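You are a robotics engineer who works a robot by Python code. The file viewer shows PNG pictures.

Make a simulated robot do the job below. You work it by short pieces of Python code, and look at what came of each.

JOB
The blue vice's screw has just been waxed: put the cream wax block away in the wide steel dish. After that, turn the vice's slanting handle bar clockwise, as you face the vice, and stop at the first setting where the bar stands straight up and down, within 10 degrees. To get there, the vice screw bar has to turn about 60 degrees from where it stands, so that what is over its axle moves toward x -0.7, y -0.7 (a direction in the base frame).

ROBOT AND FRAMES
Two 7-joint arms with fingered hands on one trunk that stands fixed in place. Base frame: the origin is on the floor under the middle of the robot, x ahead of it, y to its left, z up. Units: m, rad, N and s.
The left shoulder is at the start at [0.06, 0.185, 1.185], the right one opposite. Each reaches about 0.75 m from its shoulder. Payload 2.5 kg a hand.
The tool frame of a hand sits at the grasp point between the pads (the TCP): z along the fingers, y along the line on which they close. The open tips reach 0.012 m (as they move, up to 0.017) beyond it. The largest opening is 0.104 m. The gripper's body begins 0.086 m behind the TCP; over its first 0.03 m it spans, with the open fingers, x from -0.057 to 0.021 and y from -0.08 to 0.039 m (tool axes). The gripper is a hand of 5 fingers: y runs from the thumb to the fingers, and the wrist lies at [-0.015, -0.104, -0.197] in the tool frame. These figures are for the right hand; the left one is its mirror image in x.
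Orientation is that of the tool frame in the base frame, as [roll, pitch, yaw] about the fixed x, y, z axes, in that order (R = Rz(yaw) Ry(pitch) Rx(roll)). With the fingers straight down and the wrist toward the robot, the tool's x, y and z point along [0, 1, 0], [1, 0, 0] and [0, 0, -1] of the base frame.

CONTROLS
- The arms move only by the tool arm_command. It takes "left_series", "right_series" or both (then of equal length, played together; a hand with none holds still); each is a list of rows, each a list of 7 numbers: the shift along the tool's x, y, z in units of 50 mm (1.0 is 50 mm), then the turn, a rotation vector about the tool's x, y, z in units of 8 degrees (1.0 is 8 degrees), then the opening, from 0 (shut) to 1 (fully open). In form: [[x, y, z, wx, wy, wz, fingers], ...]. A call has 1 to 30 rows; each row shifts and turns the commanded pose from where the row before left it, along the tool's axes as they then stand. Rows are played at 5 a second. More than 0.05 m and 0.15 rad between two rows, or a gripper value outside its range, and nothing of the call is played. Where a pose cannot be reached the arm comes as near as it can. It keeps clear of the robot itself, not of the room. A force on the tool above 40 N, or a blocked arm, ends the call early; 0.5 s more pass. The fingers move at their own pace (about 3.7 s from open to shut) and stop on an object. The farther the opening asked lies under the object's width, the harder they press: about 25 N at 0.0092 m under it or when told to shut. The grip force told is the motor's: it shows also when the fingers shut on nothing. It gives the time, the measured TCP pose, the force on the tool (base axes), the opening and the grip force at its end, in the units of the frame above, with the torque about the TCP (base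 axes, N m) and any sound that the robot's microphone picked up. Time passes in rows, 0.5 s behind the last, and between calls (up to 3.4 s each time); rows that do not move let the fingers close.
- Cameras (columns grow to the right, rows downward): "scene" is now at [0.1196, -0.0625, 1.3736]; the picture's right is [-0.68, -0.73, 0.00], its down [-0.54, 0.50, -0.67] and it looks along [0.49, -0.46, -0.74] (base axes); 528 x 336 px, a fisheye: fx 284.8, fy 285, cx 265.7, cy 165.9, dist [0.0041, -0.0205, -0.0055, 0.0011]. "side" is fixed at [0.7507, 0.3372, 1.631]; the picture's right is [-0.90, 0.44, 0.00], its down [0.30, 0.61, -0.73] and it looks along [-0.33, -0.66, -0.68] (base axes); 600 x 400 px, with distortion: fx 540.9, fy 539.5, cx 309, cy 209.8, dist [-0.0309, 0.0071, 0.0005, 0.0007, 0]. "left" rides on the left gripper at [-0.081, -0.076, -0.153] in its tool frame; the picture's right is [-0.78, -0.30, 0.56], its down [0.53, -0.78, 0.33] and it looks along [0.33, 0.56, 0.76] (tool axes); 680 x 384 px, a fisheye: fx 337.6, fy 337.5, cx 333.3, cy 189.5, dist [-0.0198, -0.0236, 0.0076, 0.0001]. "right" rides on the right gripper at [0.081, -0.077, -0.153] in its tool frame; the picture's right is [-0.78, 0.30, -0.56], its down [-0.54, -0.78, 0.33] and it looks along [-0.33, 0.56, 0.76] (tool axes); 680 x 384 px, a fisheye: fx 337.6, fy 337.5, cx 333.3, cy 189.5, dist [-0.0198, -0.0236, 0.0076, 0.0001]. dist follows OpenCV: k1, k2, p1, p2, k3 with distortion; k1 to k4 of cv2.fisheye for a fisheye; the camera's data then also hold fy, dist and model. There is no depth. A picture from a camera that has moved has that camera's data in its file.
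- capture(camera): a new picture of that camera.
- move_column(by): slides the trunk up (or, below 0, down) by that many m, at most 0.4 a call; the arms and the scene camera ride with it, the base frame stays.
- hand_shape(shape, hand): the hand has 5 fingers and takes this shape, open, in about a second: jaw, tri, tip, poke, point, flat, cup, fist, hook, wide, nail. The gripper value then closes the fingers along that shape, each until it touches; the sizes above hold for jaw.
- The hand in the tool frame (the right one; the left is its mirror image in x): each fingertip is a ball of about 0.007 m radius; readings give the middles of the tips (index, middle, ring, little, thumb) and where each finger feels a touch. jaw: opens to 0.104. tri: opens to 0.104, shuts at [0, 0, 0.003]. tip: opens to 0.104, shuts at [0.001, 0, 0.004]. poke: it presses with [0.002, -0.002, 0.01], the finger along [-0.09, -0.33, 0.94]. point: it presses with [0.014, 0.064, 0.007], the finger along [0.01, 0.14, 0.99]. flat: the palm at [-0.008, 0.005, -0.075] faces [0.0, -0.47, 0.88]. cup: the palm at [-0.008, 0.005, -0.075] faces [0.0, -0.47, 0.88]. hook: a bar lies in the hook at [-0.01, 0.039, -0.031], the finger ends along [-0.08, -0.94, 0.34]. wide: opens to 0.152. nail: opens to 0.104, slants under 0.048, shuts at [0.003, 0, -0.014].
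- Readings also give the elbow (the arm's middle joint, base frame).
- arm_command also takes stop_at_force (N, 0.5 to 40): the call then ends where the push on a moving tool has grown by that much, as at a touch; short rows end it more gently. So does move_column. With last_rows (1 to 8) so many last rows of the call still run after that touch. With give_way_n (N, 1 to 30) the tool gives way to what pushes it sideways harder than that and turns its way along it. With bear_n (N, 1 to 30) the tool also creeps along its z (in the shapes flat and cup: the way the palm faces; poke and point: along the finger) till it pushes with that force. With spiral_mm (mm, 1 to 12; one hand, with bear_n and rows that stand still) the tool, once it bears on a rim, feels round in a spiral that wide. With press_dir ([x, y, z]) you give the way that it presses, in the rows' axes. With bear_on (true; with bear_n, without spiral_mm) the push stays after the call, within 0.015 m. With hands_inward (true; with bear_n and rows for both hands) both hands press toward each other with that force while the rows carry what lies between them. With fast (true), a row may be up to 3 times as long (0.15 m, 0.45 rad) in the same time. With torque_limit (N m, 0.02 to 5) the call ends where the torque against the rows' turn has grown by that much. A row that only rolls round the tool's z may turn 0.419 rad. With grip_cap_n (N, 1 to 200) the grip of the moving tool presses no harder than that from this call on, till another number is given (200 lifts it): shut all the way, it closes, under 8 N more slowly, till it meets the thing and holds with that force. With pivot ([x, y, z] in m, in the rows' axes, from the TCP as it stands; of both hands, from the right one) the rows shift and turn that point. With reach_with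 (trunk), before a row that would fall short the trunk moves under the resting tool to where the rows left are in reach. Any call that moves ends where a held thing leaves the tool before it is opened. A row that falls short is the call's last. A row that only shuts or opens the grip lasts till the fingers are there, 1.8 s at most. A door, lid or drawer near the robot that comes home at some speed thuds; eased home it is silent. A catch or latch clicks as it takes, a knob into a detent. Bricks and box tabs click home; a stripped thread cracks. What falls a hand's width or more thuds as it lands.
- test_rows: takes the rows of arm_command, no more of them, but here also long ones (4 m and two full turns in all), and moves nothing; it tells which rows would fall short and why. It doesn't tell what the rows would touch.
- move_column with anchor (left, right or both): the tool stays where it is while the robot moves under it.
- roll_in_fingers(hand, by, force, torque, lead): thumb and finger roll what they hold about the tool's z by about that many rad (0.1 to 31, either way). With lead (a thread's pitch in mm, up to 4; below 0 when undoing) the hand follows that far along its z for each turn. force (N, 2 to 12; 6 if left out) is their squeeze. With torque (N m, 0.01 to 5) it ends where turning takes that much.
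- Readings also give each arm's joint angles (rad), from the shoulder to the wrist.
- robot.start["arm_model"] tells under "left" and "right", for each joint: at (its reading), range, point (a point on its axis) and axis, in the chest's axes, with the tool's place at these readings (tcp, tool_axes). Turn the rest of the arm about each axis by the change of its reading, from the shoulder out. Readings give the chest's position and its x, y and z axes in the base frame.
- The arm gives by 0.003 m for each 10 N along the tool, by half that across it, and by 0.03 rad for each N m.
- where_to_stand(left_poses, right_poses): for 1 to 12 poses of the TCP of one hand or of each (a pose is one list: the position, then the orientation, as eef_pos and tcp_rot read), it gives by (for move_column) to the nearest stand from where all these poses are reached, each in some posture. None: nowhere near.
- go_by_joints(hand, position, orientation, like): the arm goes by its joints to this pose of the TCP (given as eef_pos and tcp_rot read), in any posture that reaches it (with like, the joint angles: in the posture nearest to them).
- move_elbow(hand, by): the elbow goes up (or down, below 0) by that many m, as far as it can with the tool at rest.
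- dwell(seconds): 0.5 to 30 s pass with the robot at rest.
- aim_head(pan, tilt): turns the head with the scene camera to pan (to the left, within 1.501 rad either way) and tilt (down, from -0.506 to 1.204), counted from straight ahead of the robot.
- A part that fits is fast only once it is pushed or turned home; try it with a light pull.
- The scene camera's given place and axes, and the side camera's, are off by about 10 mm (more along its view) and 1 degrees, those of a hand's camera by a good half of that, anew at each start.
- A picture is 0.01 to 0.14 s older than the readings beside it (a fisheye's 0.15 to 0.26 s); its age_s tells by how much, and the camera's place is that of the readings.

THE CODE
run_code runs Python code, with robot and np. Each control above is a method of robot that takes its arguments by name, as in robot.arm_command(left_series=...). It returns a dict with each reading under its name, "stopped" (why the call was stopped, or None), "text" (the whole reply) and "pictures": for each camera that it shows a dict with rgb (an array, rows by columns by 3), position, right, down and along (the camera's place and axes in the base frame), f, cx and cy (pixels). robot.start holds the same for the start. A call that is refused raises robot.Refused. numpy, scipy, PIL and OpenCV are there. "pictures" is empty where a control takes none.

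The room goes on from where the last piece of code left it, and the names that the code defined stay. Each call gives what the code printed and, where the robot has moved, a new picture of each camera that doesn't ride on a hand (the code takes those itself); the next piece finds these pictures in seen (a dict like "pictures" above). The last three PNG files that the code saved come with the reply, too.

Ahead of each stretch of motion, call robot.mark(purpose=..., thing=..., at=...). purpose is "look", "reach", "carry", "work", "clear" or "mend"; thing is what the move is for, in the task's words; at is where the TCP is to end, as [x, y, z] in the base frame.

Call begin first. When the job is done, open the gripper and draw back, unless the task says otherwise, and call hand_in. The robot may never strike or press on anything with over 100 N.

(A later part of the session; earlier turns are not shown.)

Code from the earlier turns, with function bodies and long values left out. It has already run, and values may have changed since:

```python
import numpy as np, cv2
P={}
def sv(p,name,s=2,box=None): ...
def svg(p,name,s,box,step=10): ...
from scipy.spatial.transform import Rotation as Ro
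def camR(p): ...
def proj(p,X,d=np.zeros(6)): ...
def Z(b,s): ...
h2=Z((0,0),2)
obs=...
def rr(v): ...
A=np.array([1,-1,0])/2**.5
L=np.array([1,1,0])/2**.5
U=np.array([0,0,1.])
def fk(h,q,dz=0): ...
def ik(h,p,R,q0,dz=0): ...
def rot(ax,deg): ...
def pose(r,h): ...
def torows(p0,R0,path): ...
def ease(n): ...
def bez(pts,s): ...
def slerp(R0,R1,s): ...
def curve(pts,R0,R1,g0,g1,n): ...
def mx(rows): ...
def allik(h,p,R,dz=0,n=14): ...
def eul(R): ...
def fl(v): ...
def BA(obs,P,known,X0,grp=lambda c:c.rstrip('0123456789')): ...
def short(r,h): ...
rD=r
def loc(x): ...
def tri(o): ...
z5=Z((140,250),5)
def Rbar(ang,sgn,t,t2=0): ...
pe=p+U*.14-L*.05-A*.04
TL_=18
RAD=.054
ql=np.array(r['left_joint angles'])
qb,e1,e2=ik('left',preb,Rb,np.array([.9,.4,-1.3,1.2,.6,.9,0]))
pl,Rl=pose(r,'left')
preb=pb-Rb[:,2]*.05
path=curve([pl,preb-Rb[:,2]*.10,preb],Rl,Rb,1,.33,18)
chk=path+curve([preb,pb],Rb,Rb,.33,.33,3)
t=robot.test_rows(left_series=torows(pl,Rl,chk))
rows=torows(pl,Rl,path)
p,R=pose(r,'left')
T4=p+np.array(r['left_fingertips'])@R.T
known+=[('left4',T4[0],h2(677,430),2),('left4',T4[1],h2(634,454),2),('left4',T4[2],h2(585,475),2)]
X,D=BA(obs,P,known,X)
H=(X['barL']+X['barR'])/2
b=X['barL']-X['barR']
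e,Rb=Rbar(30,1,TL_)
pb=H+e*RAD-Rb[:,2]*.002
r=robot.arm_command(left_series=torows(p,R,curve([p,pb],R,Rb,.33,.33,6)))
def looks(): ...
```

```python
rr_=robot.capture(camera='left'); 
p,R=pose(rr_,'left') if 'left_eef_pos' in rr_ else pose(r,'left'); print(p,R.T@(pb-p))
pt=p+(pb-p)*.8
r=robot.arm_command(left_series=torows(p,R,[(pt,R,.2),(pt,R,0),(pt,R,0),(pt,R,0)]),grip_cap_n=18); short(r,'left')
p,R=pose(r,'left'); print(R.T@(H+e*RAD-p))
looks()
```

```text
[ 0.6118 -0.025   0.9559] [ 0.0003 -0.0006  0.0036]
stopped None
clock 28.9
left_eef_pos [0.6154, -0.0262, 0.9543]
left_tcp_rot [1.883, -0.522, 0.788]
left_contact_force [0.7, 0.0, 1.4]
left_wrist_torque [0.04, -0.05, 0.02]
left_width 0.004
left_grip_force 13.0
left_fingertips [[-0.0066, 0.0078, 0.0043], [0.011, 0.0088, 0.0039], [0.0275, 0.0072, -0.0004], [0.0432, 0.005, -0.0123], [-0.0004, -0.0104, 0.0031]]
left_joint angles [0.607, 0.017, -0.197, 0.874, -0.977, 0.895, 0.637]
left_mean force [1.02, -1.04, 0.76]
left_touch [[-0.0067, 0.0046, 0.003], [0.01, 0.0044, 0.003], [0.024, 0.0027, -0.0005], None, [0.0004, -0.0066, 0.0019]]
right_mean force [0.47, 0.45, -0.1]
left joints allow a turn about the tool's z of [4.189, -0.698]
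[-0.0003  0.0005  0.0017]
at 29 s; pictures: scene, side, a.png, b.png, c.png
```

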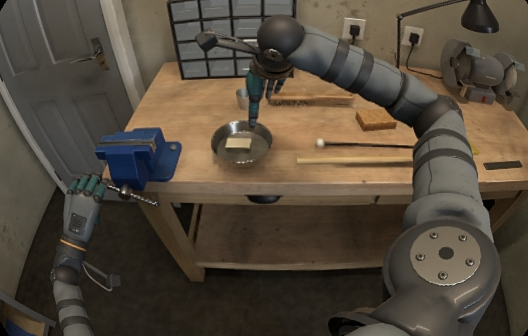

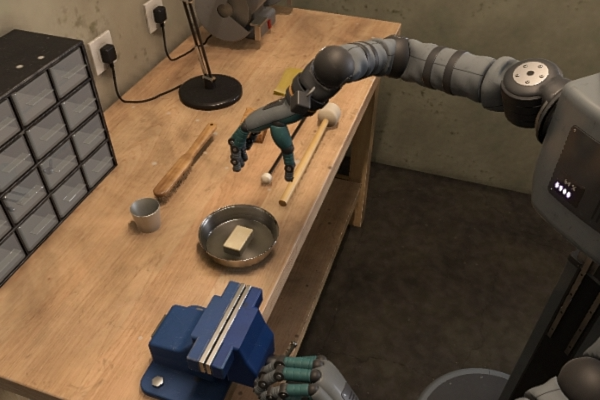

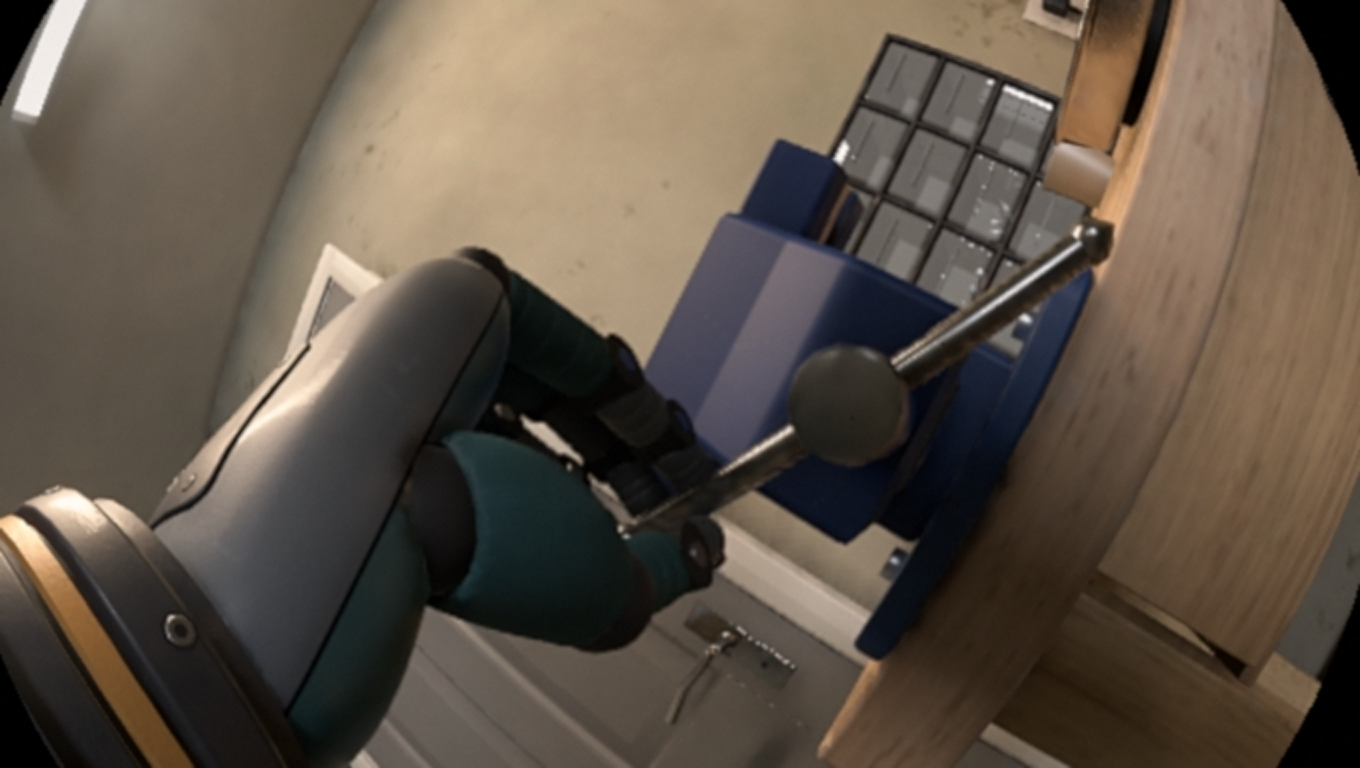

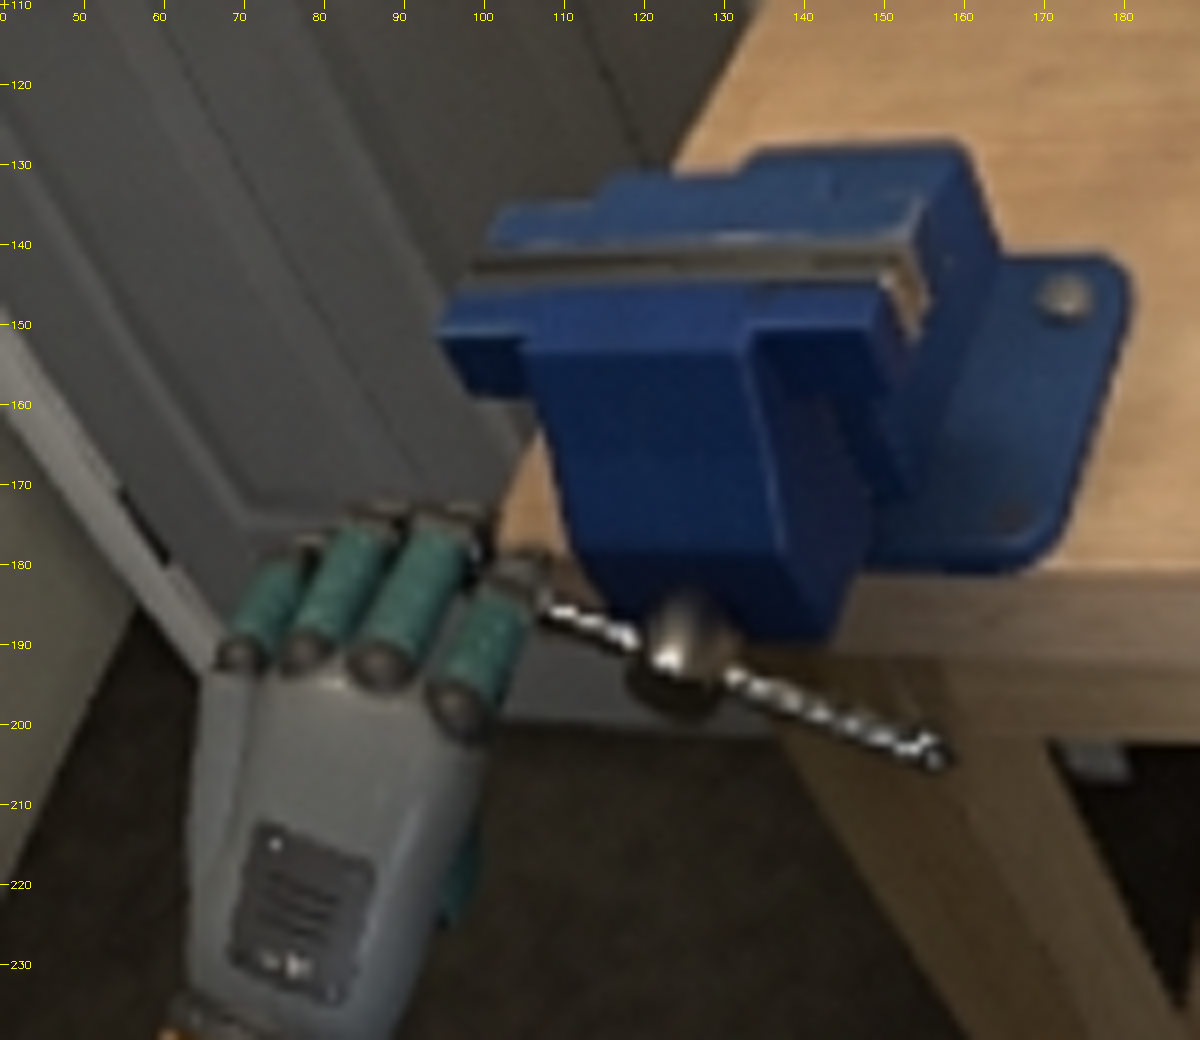

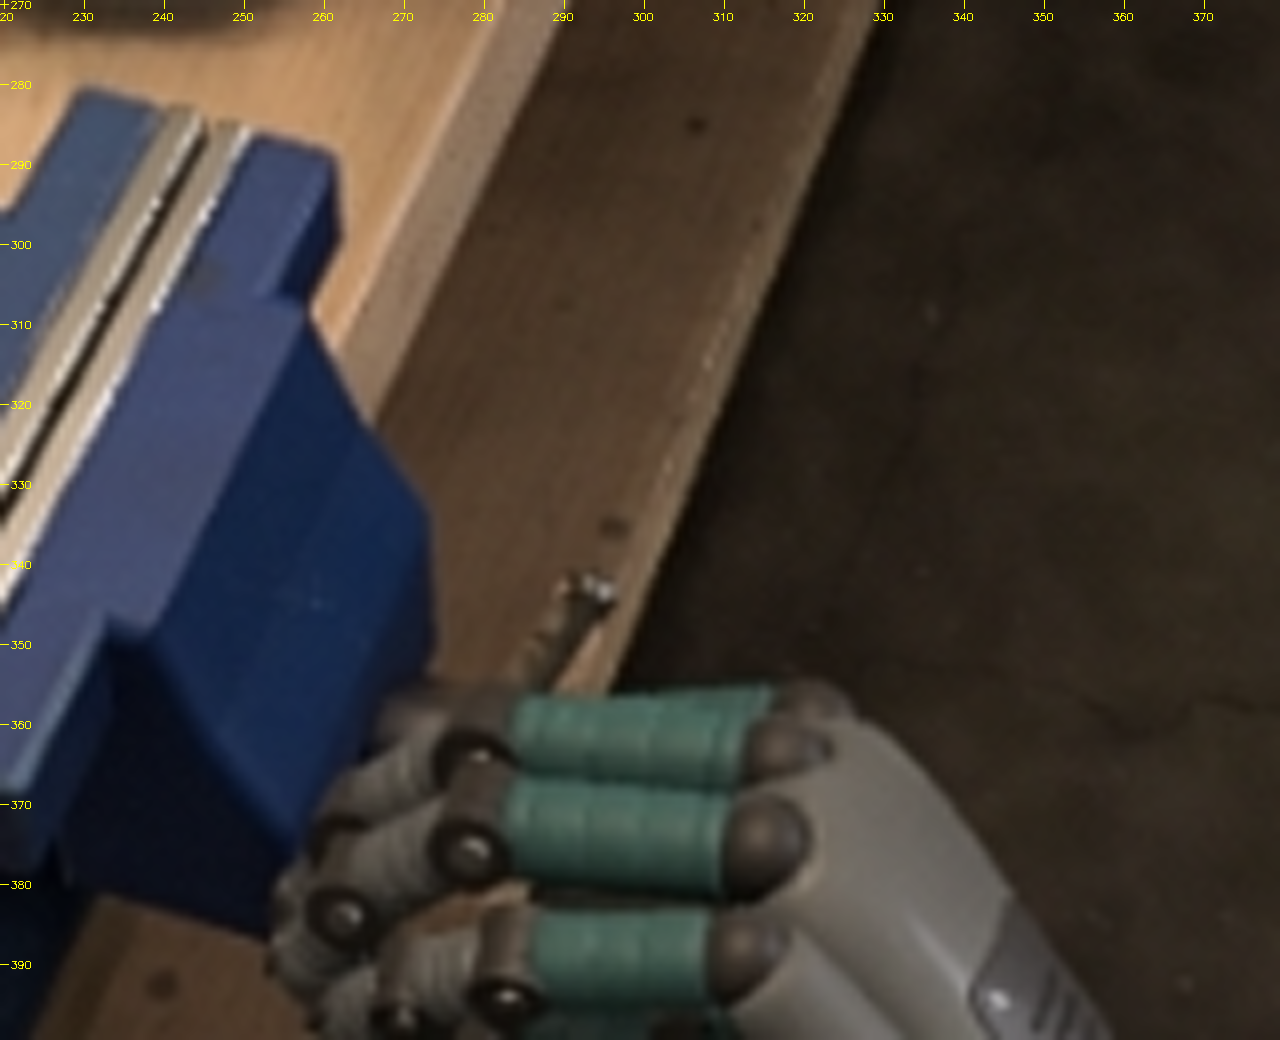

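```python
p,R=pose(r,'left'); pS,RS=p,R
path=[(H+rot(A,60.5*s)@(p-H),rot(A,60.5*s)@R,0) for s in ease(17)]
rows=torows(p,R,path); t=robot.test_rows(left_series=rows); print(t['text'],mx(rows),np.cross(A,U))
assert 'every row is in reach' in t['text']
robot.mark(purpose='work',thing="vice's handle bar",at=fl(path[-1][0]))
r=robot.arm_command(left_series=rows,stop_at_force=22); short(r,'left')
p,R=pose(r,'left'); print(loc(p),np.degrees(Ro.from_matrix(R@RS.T).as_rotvec())@A)
looks()
```

```text
every row is in reach
left fingertips at the last pose, as now bent (base frame): [[0.582, -0.069, 0.974], [0.582, -0.07, 0.992], [0.579, -0.066, 1.009], [0.569, -0.059, 1.024], [0.59, -0.051, 0.981]] (np.float64(0.005291552770843424), np.float64(0.0974283934169215)) [-0.7071 -0.7071  0.    ]
stopped None
clock 32.5
left_eef_pos [0.5826, -0.0596, 0.9796]
left_tcp_rot [-1.783, -1.564, -1.83]
left_contact_force [1.8, 2.1, 1.8]
left_wrist_torque [0.03, -0.04, 0.05]
left_width 0.0036
left_grip_force 17.6
left_fingertips [[-0.0061, 0.0083, 0.004], [0.0101, 0.0079, 0.0042], [0.0279, 0.0064, 0.0002], [0.0432, 0.005, -0.0123], [-0.0016, -0.0106, 0.0038]]
left_joint angles [0.588, 0.232, -0.579, 1.342, -1.316, 0.642, 0.281]
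left_touch [[-0.0059, 0.0046, 0.0036], [0.0099, 0.0034, 0.0029], [0.0228, 0.0021, -0.0001], None, [-0.0003, -0.0063, 0.0033]]
left joints allow a turn about the tool's z of [3.316, -1.047]
[ 0.0002 -0.0013  0.0525] 60.428091726837835
at 32 s; pictures: scene, side, a.png, b.png, c.png
```

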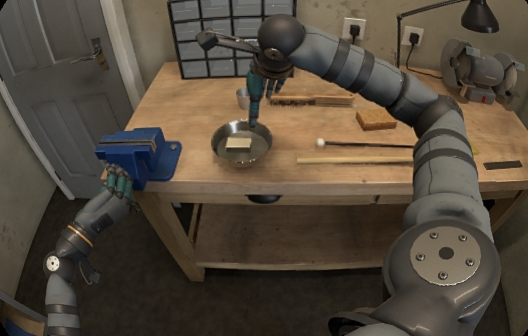

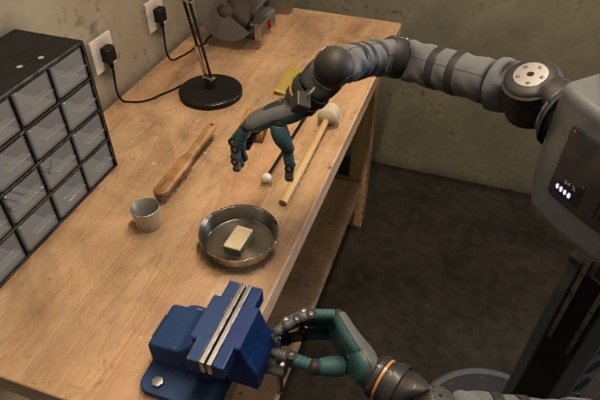

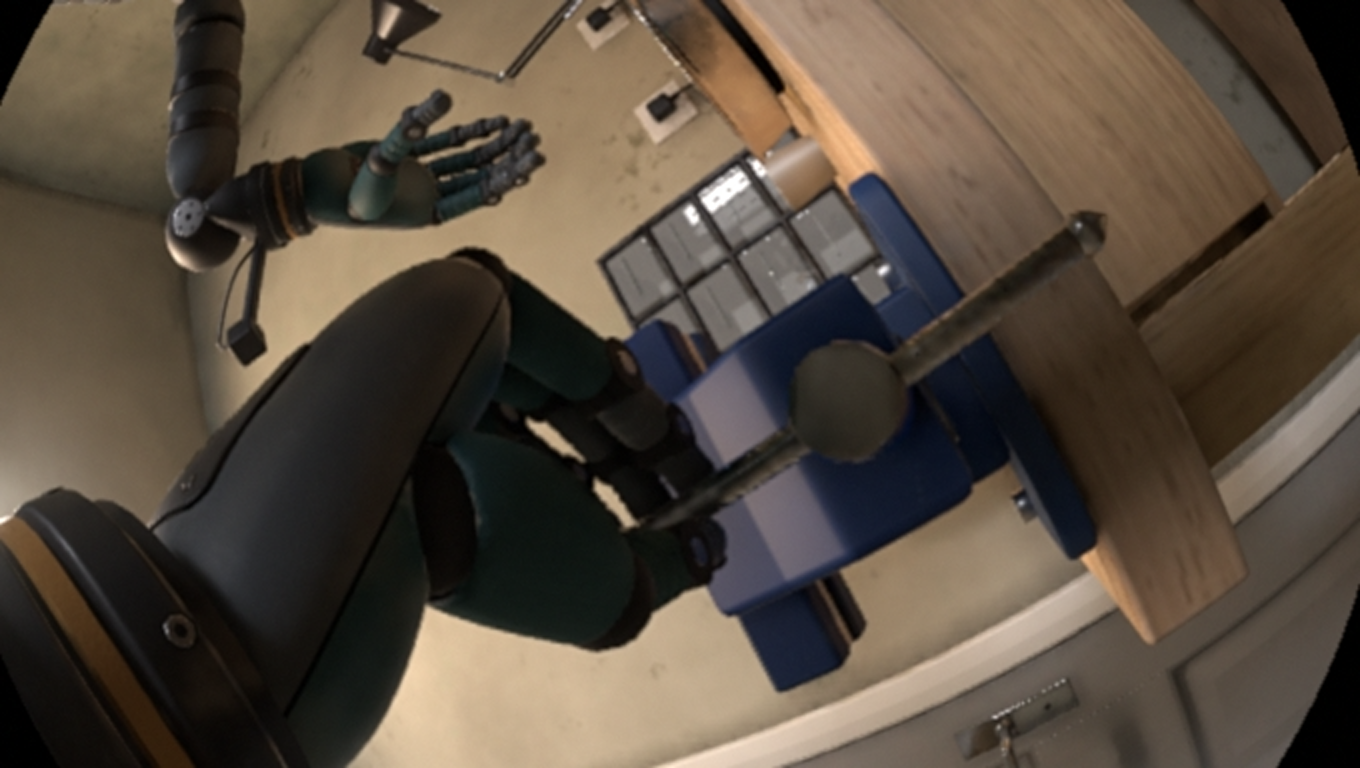

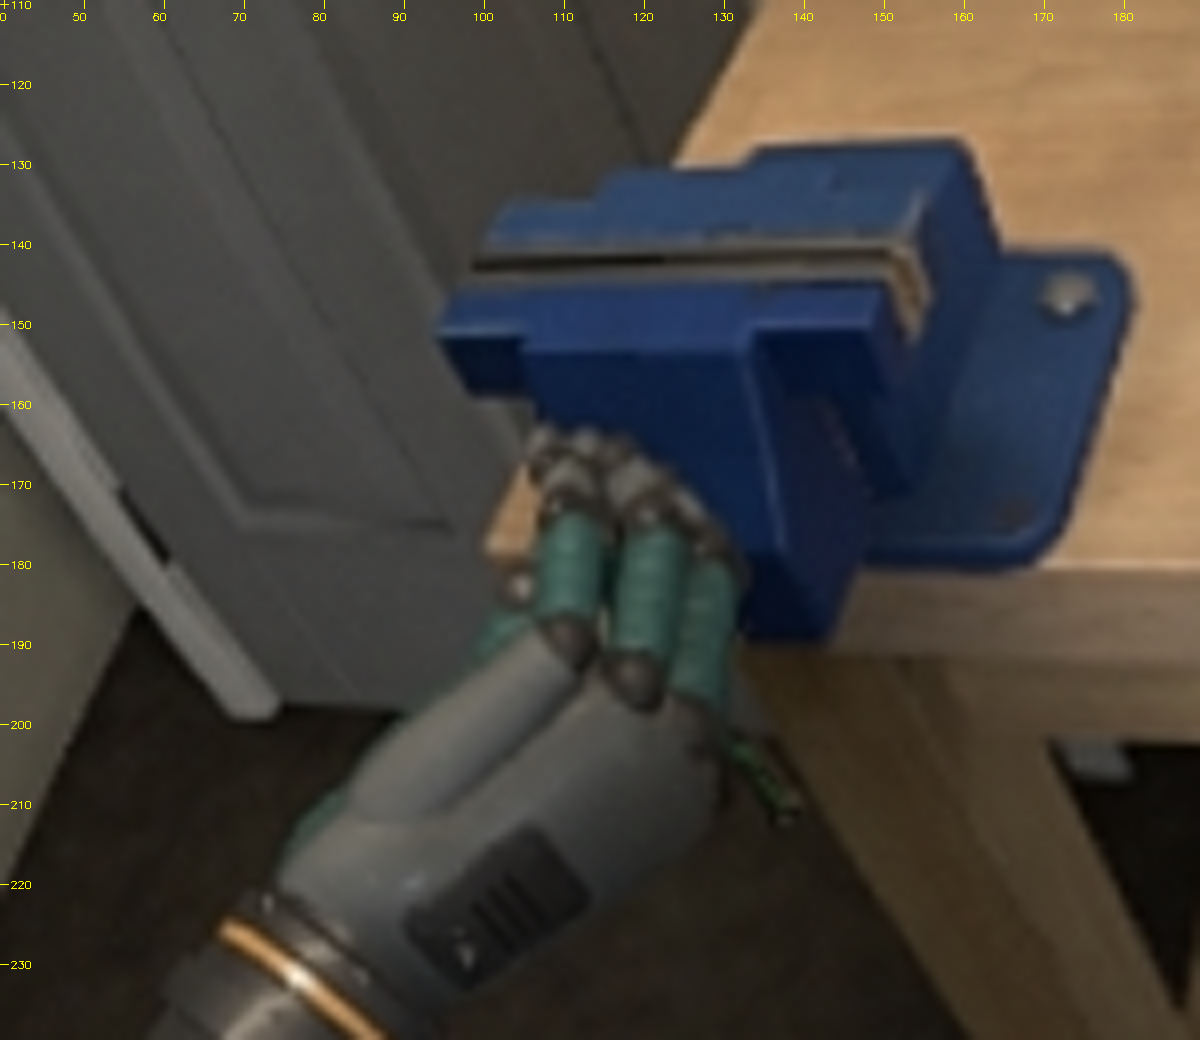

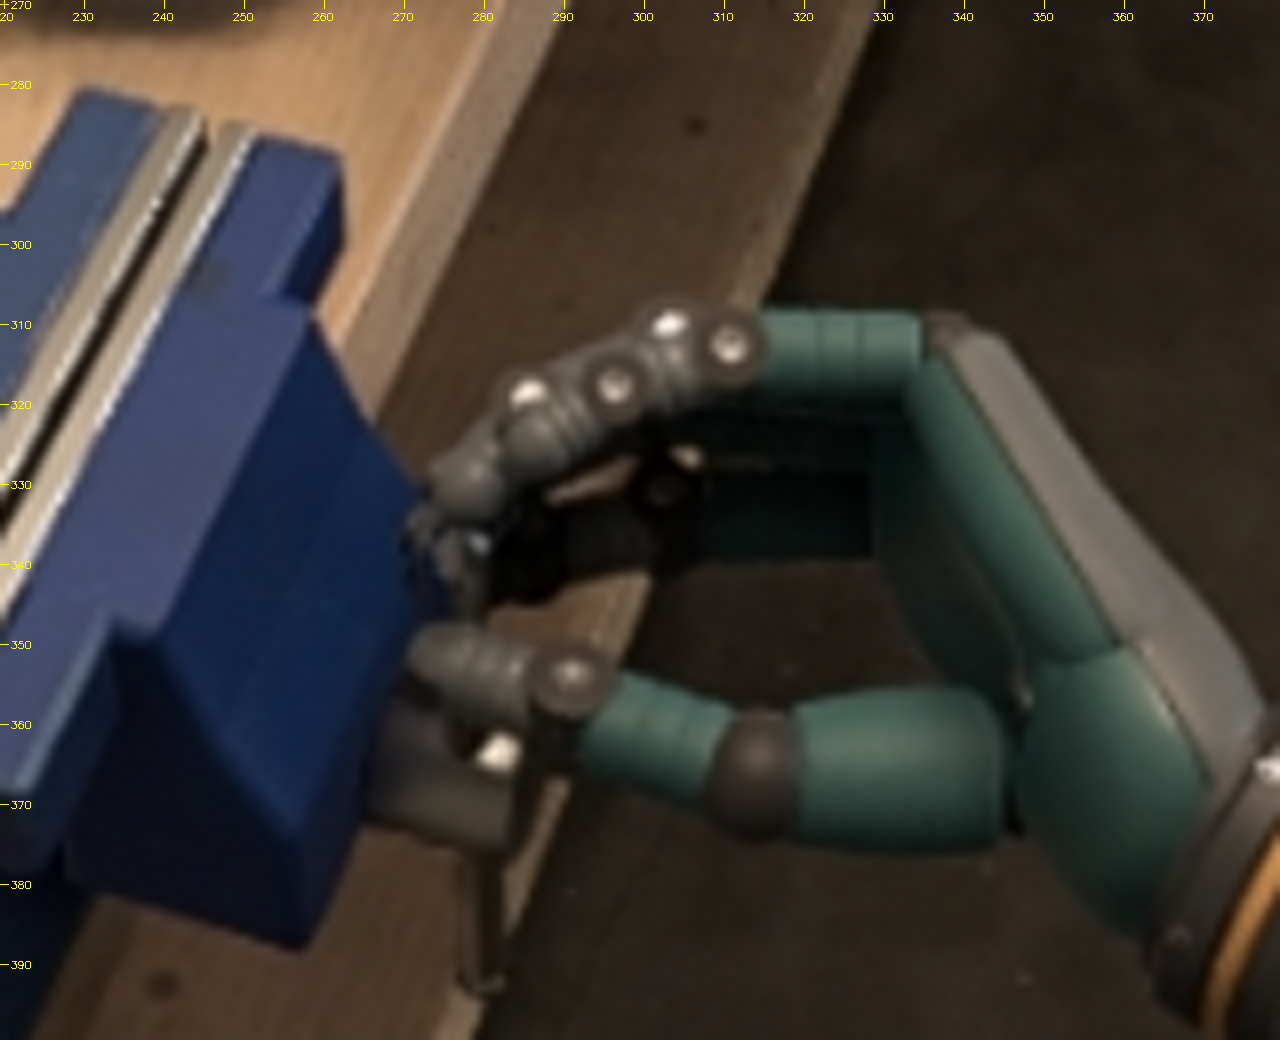

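```python
for c in ['left','scene','side']: P[c+'5']=robot.capture(camera=c)['pictures'][c]
x,er=tri(dict(left5=h2(1087,233),scene5=Z((40,110),8)(787,805),side5=Z((220,270),8)(482,975)))
d=loc(x); ang=np.degrees(np.arctan2(-d[2],-d[0])); print('lower end',d,er,'angle',ang)
assert abs(ang-90)<4
p,R=pose(r,'left'); pe=p-R[:,2]*.06-A*.06+L*.03+U*.02
path=[(p,R,.28),(p,R,.28)]+[(a,b,float(np.clip(.28+(np.linalg.norm(a-p)-.03)*6,.28,.75))) for a,b,_ in curve([p,p-R[:,2]*.05,p-R[:,2]*.09,pe],R,R,.28,.28,10)]
rows=torows(p,R,path); t=robot.test_rows(left_series=rows); print(t['text'],mx(rows))
assert 'every row is in reach' in t['text']
robot.mark(purpose='clear',thing="vice's handle bar",at=fl(pe))
r=robot.arm_command(left_series=rows); short(r,'left')
looks()
```

```text
lower end [-0.0039  0.0002 -0.0755] 1.6771950842195338 angle 87.00702648894347
every row is in reach
left fingertips at the last pose, as now bent (base frame): [[0.507, 0.022, 0.994], [0.507, 0.022, 1.01], [0.505, 0.026, 1.027], [0.494, 0.032, 1.043], [0.515, 0.04, 0.999]] (np.float64(0.018733504946145237), np.float64(0.0))
stopped None
clock 36.3
left_eef_pos [0.5061, 0.0314, 1.0014]
left_tcp_rot [-1.09, -1.562, -2.524]
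left_contact_force [0.9, 0.6, 0.2]
left_wrist_torque [0.01, 0.0, 0.03]
left_width 0.0792
left_grip_force 0.1
left_fingertips [[-0.0065, 0.0455, 0.004], [0.0107, 0.0462, 0.0039], [0.0287, 0.0459, 0.0001], [0.0425, 0.0438, -0.013], [-0.0004, -0.0477, 0.0026]]
left_joint angles [0.321, 0.583, -0.445, 1.798, -1.225, 0.646, 0.393]
left joints allow a turn about the tool's z of [1.745, -1.745]
at 36 s; pictures: scene, side, a.png, b.png, c.png
```

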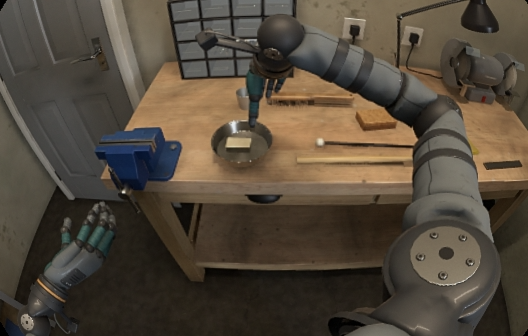

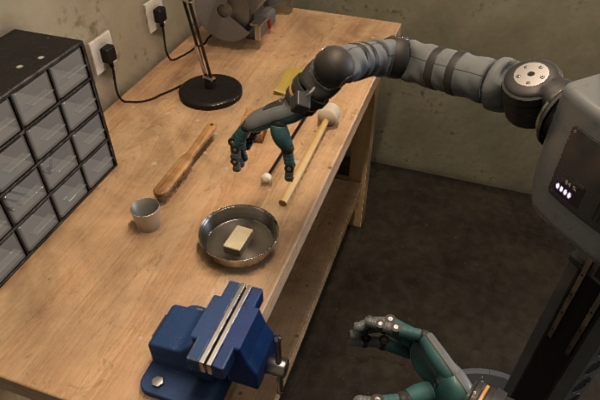

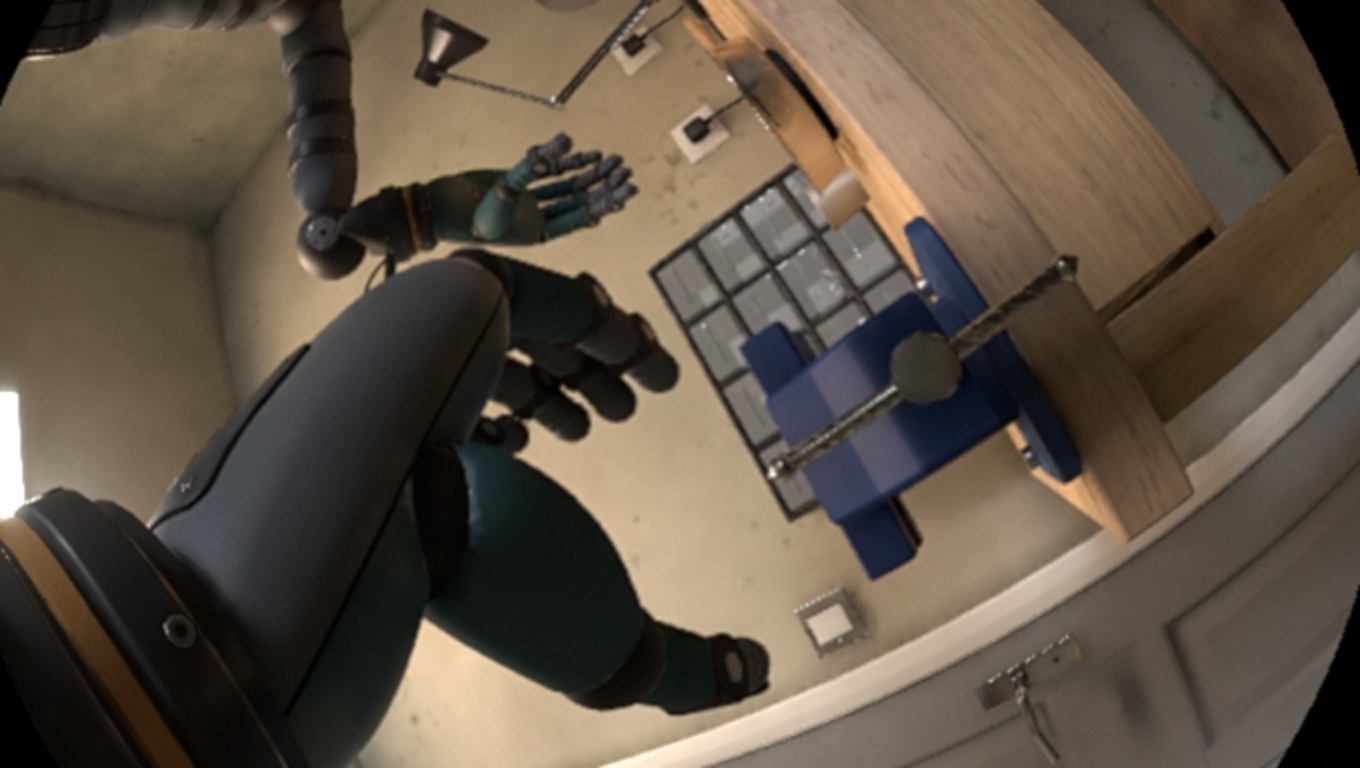

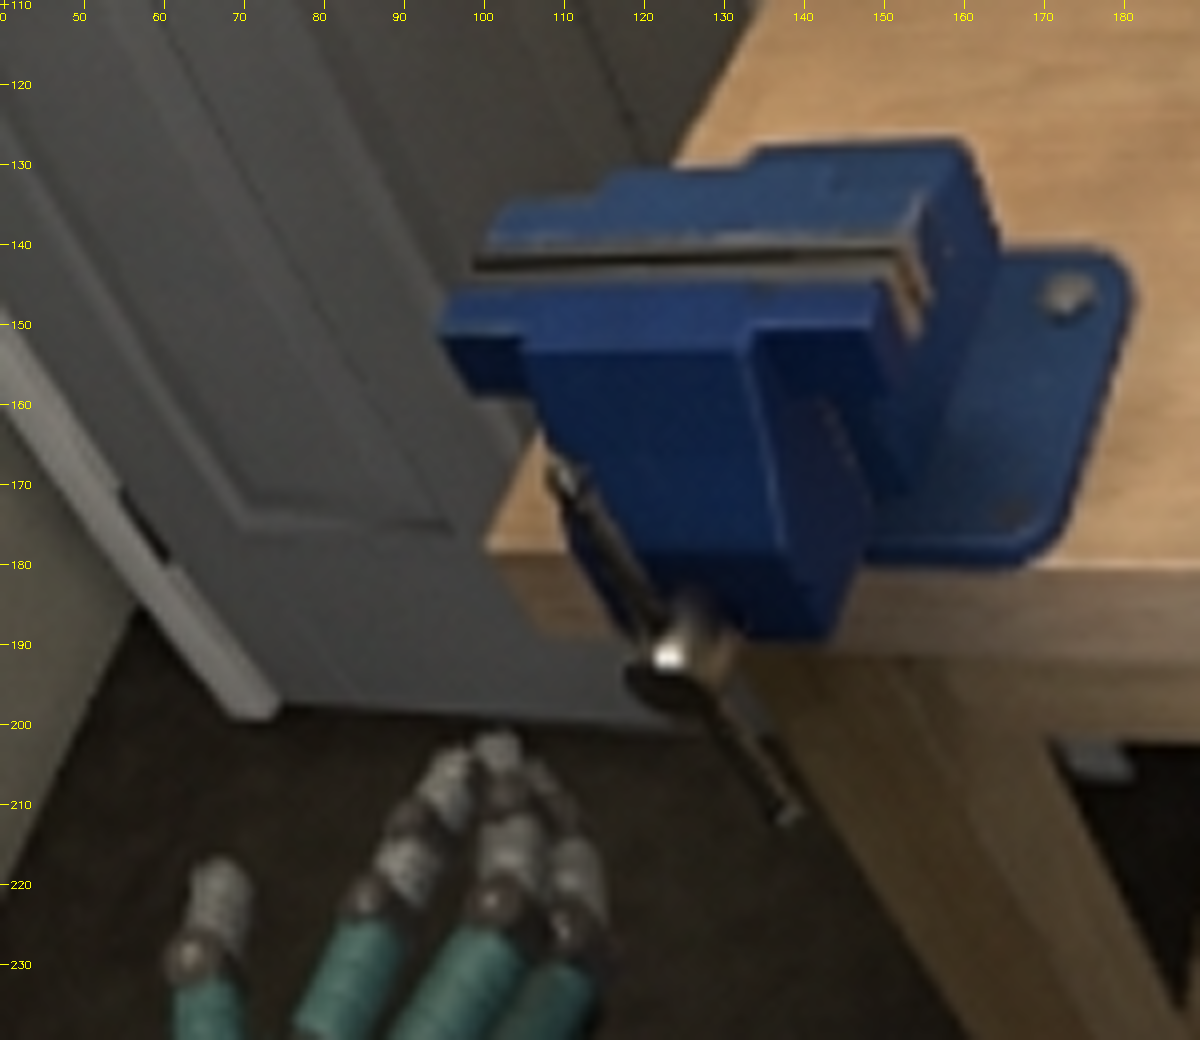

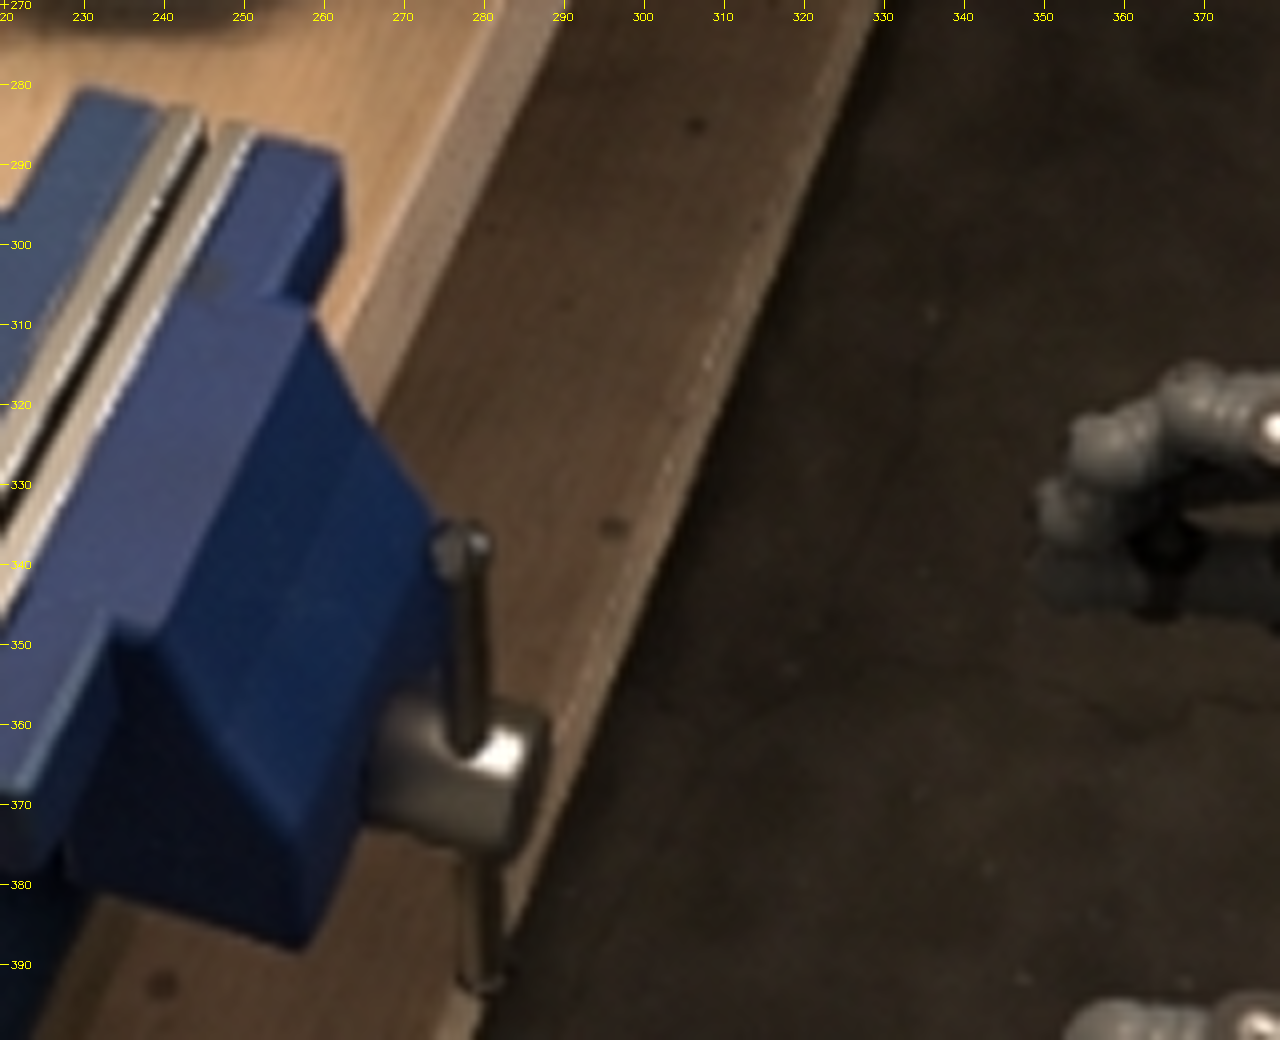

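```python
for c in ['left','scene','side']: P[c+'6']=robot.capture(camera=c)['pictures'][c]
za=Z((40,110),8); zb=Z((220,270),8)
lo,e1=tri(dict(left6=h2(1066,268),scene6=za(785,808),side6=zb(482,975)))
hi,e2=tri(dict(left6=h2(779,469),scene6=za(566,474),side6=zb(463,550)))
b=hi-lo; print(loc(lo),loc(hi),e1,e2,'off vertical',np.degrees(np.arctan2(b@L,b@U)))
```

```text
[-0.0029 -0.0002 -0.075 ] [ 0.0008 -0.0024  0.0781] 1.1793248351739294 1.5905482057020777 off vertical 1.4063889385856396
at 36 s; pictures: none, as the robot has not moved
```

Request:
hand_in()

```text
Handed in.
```

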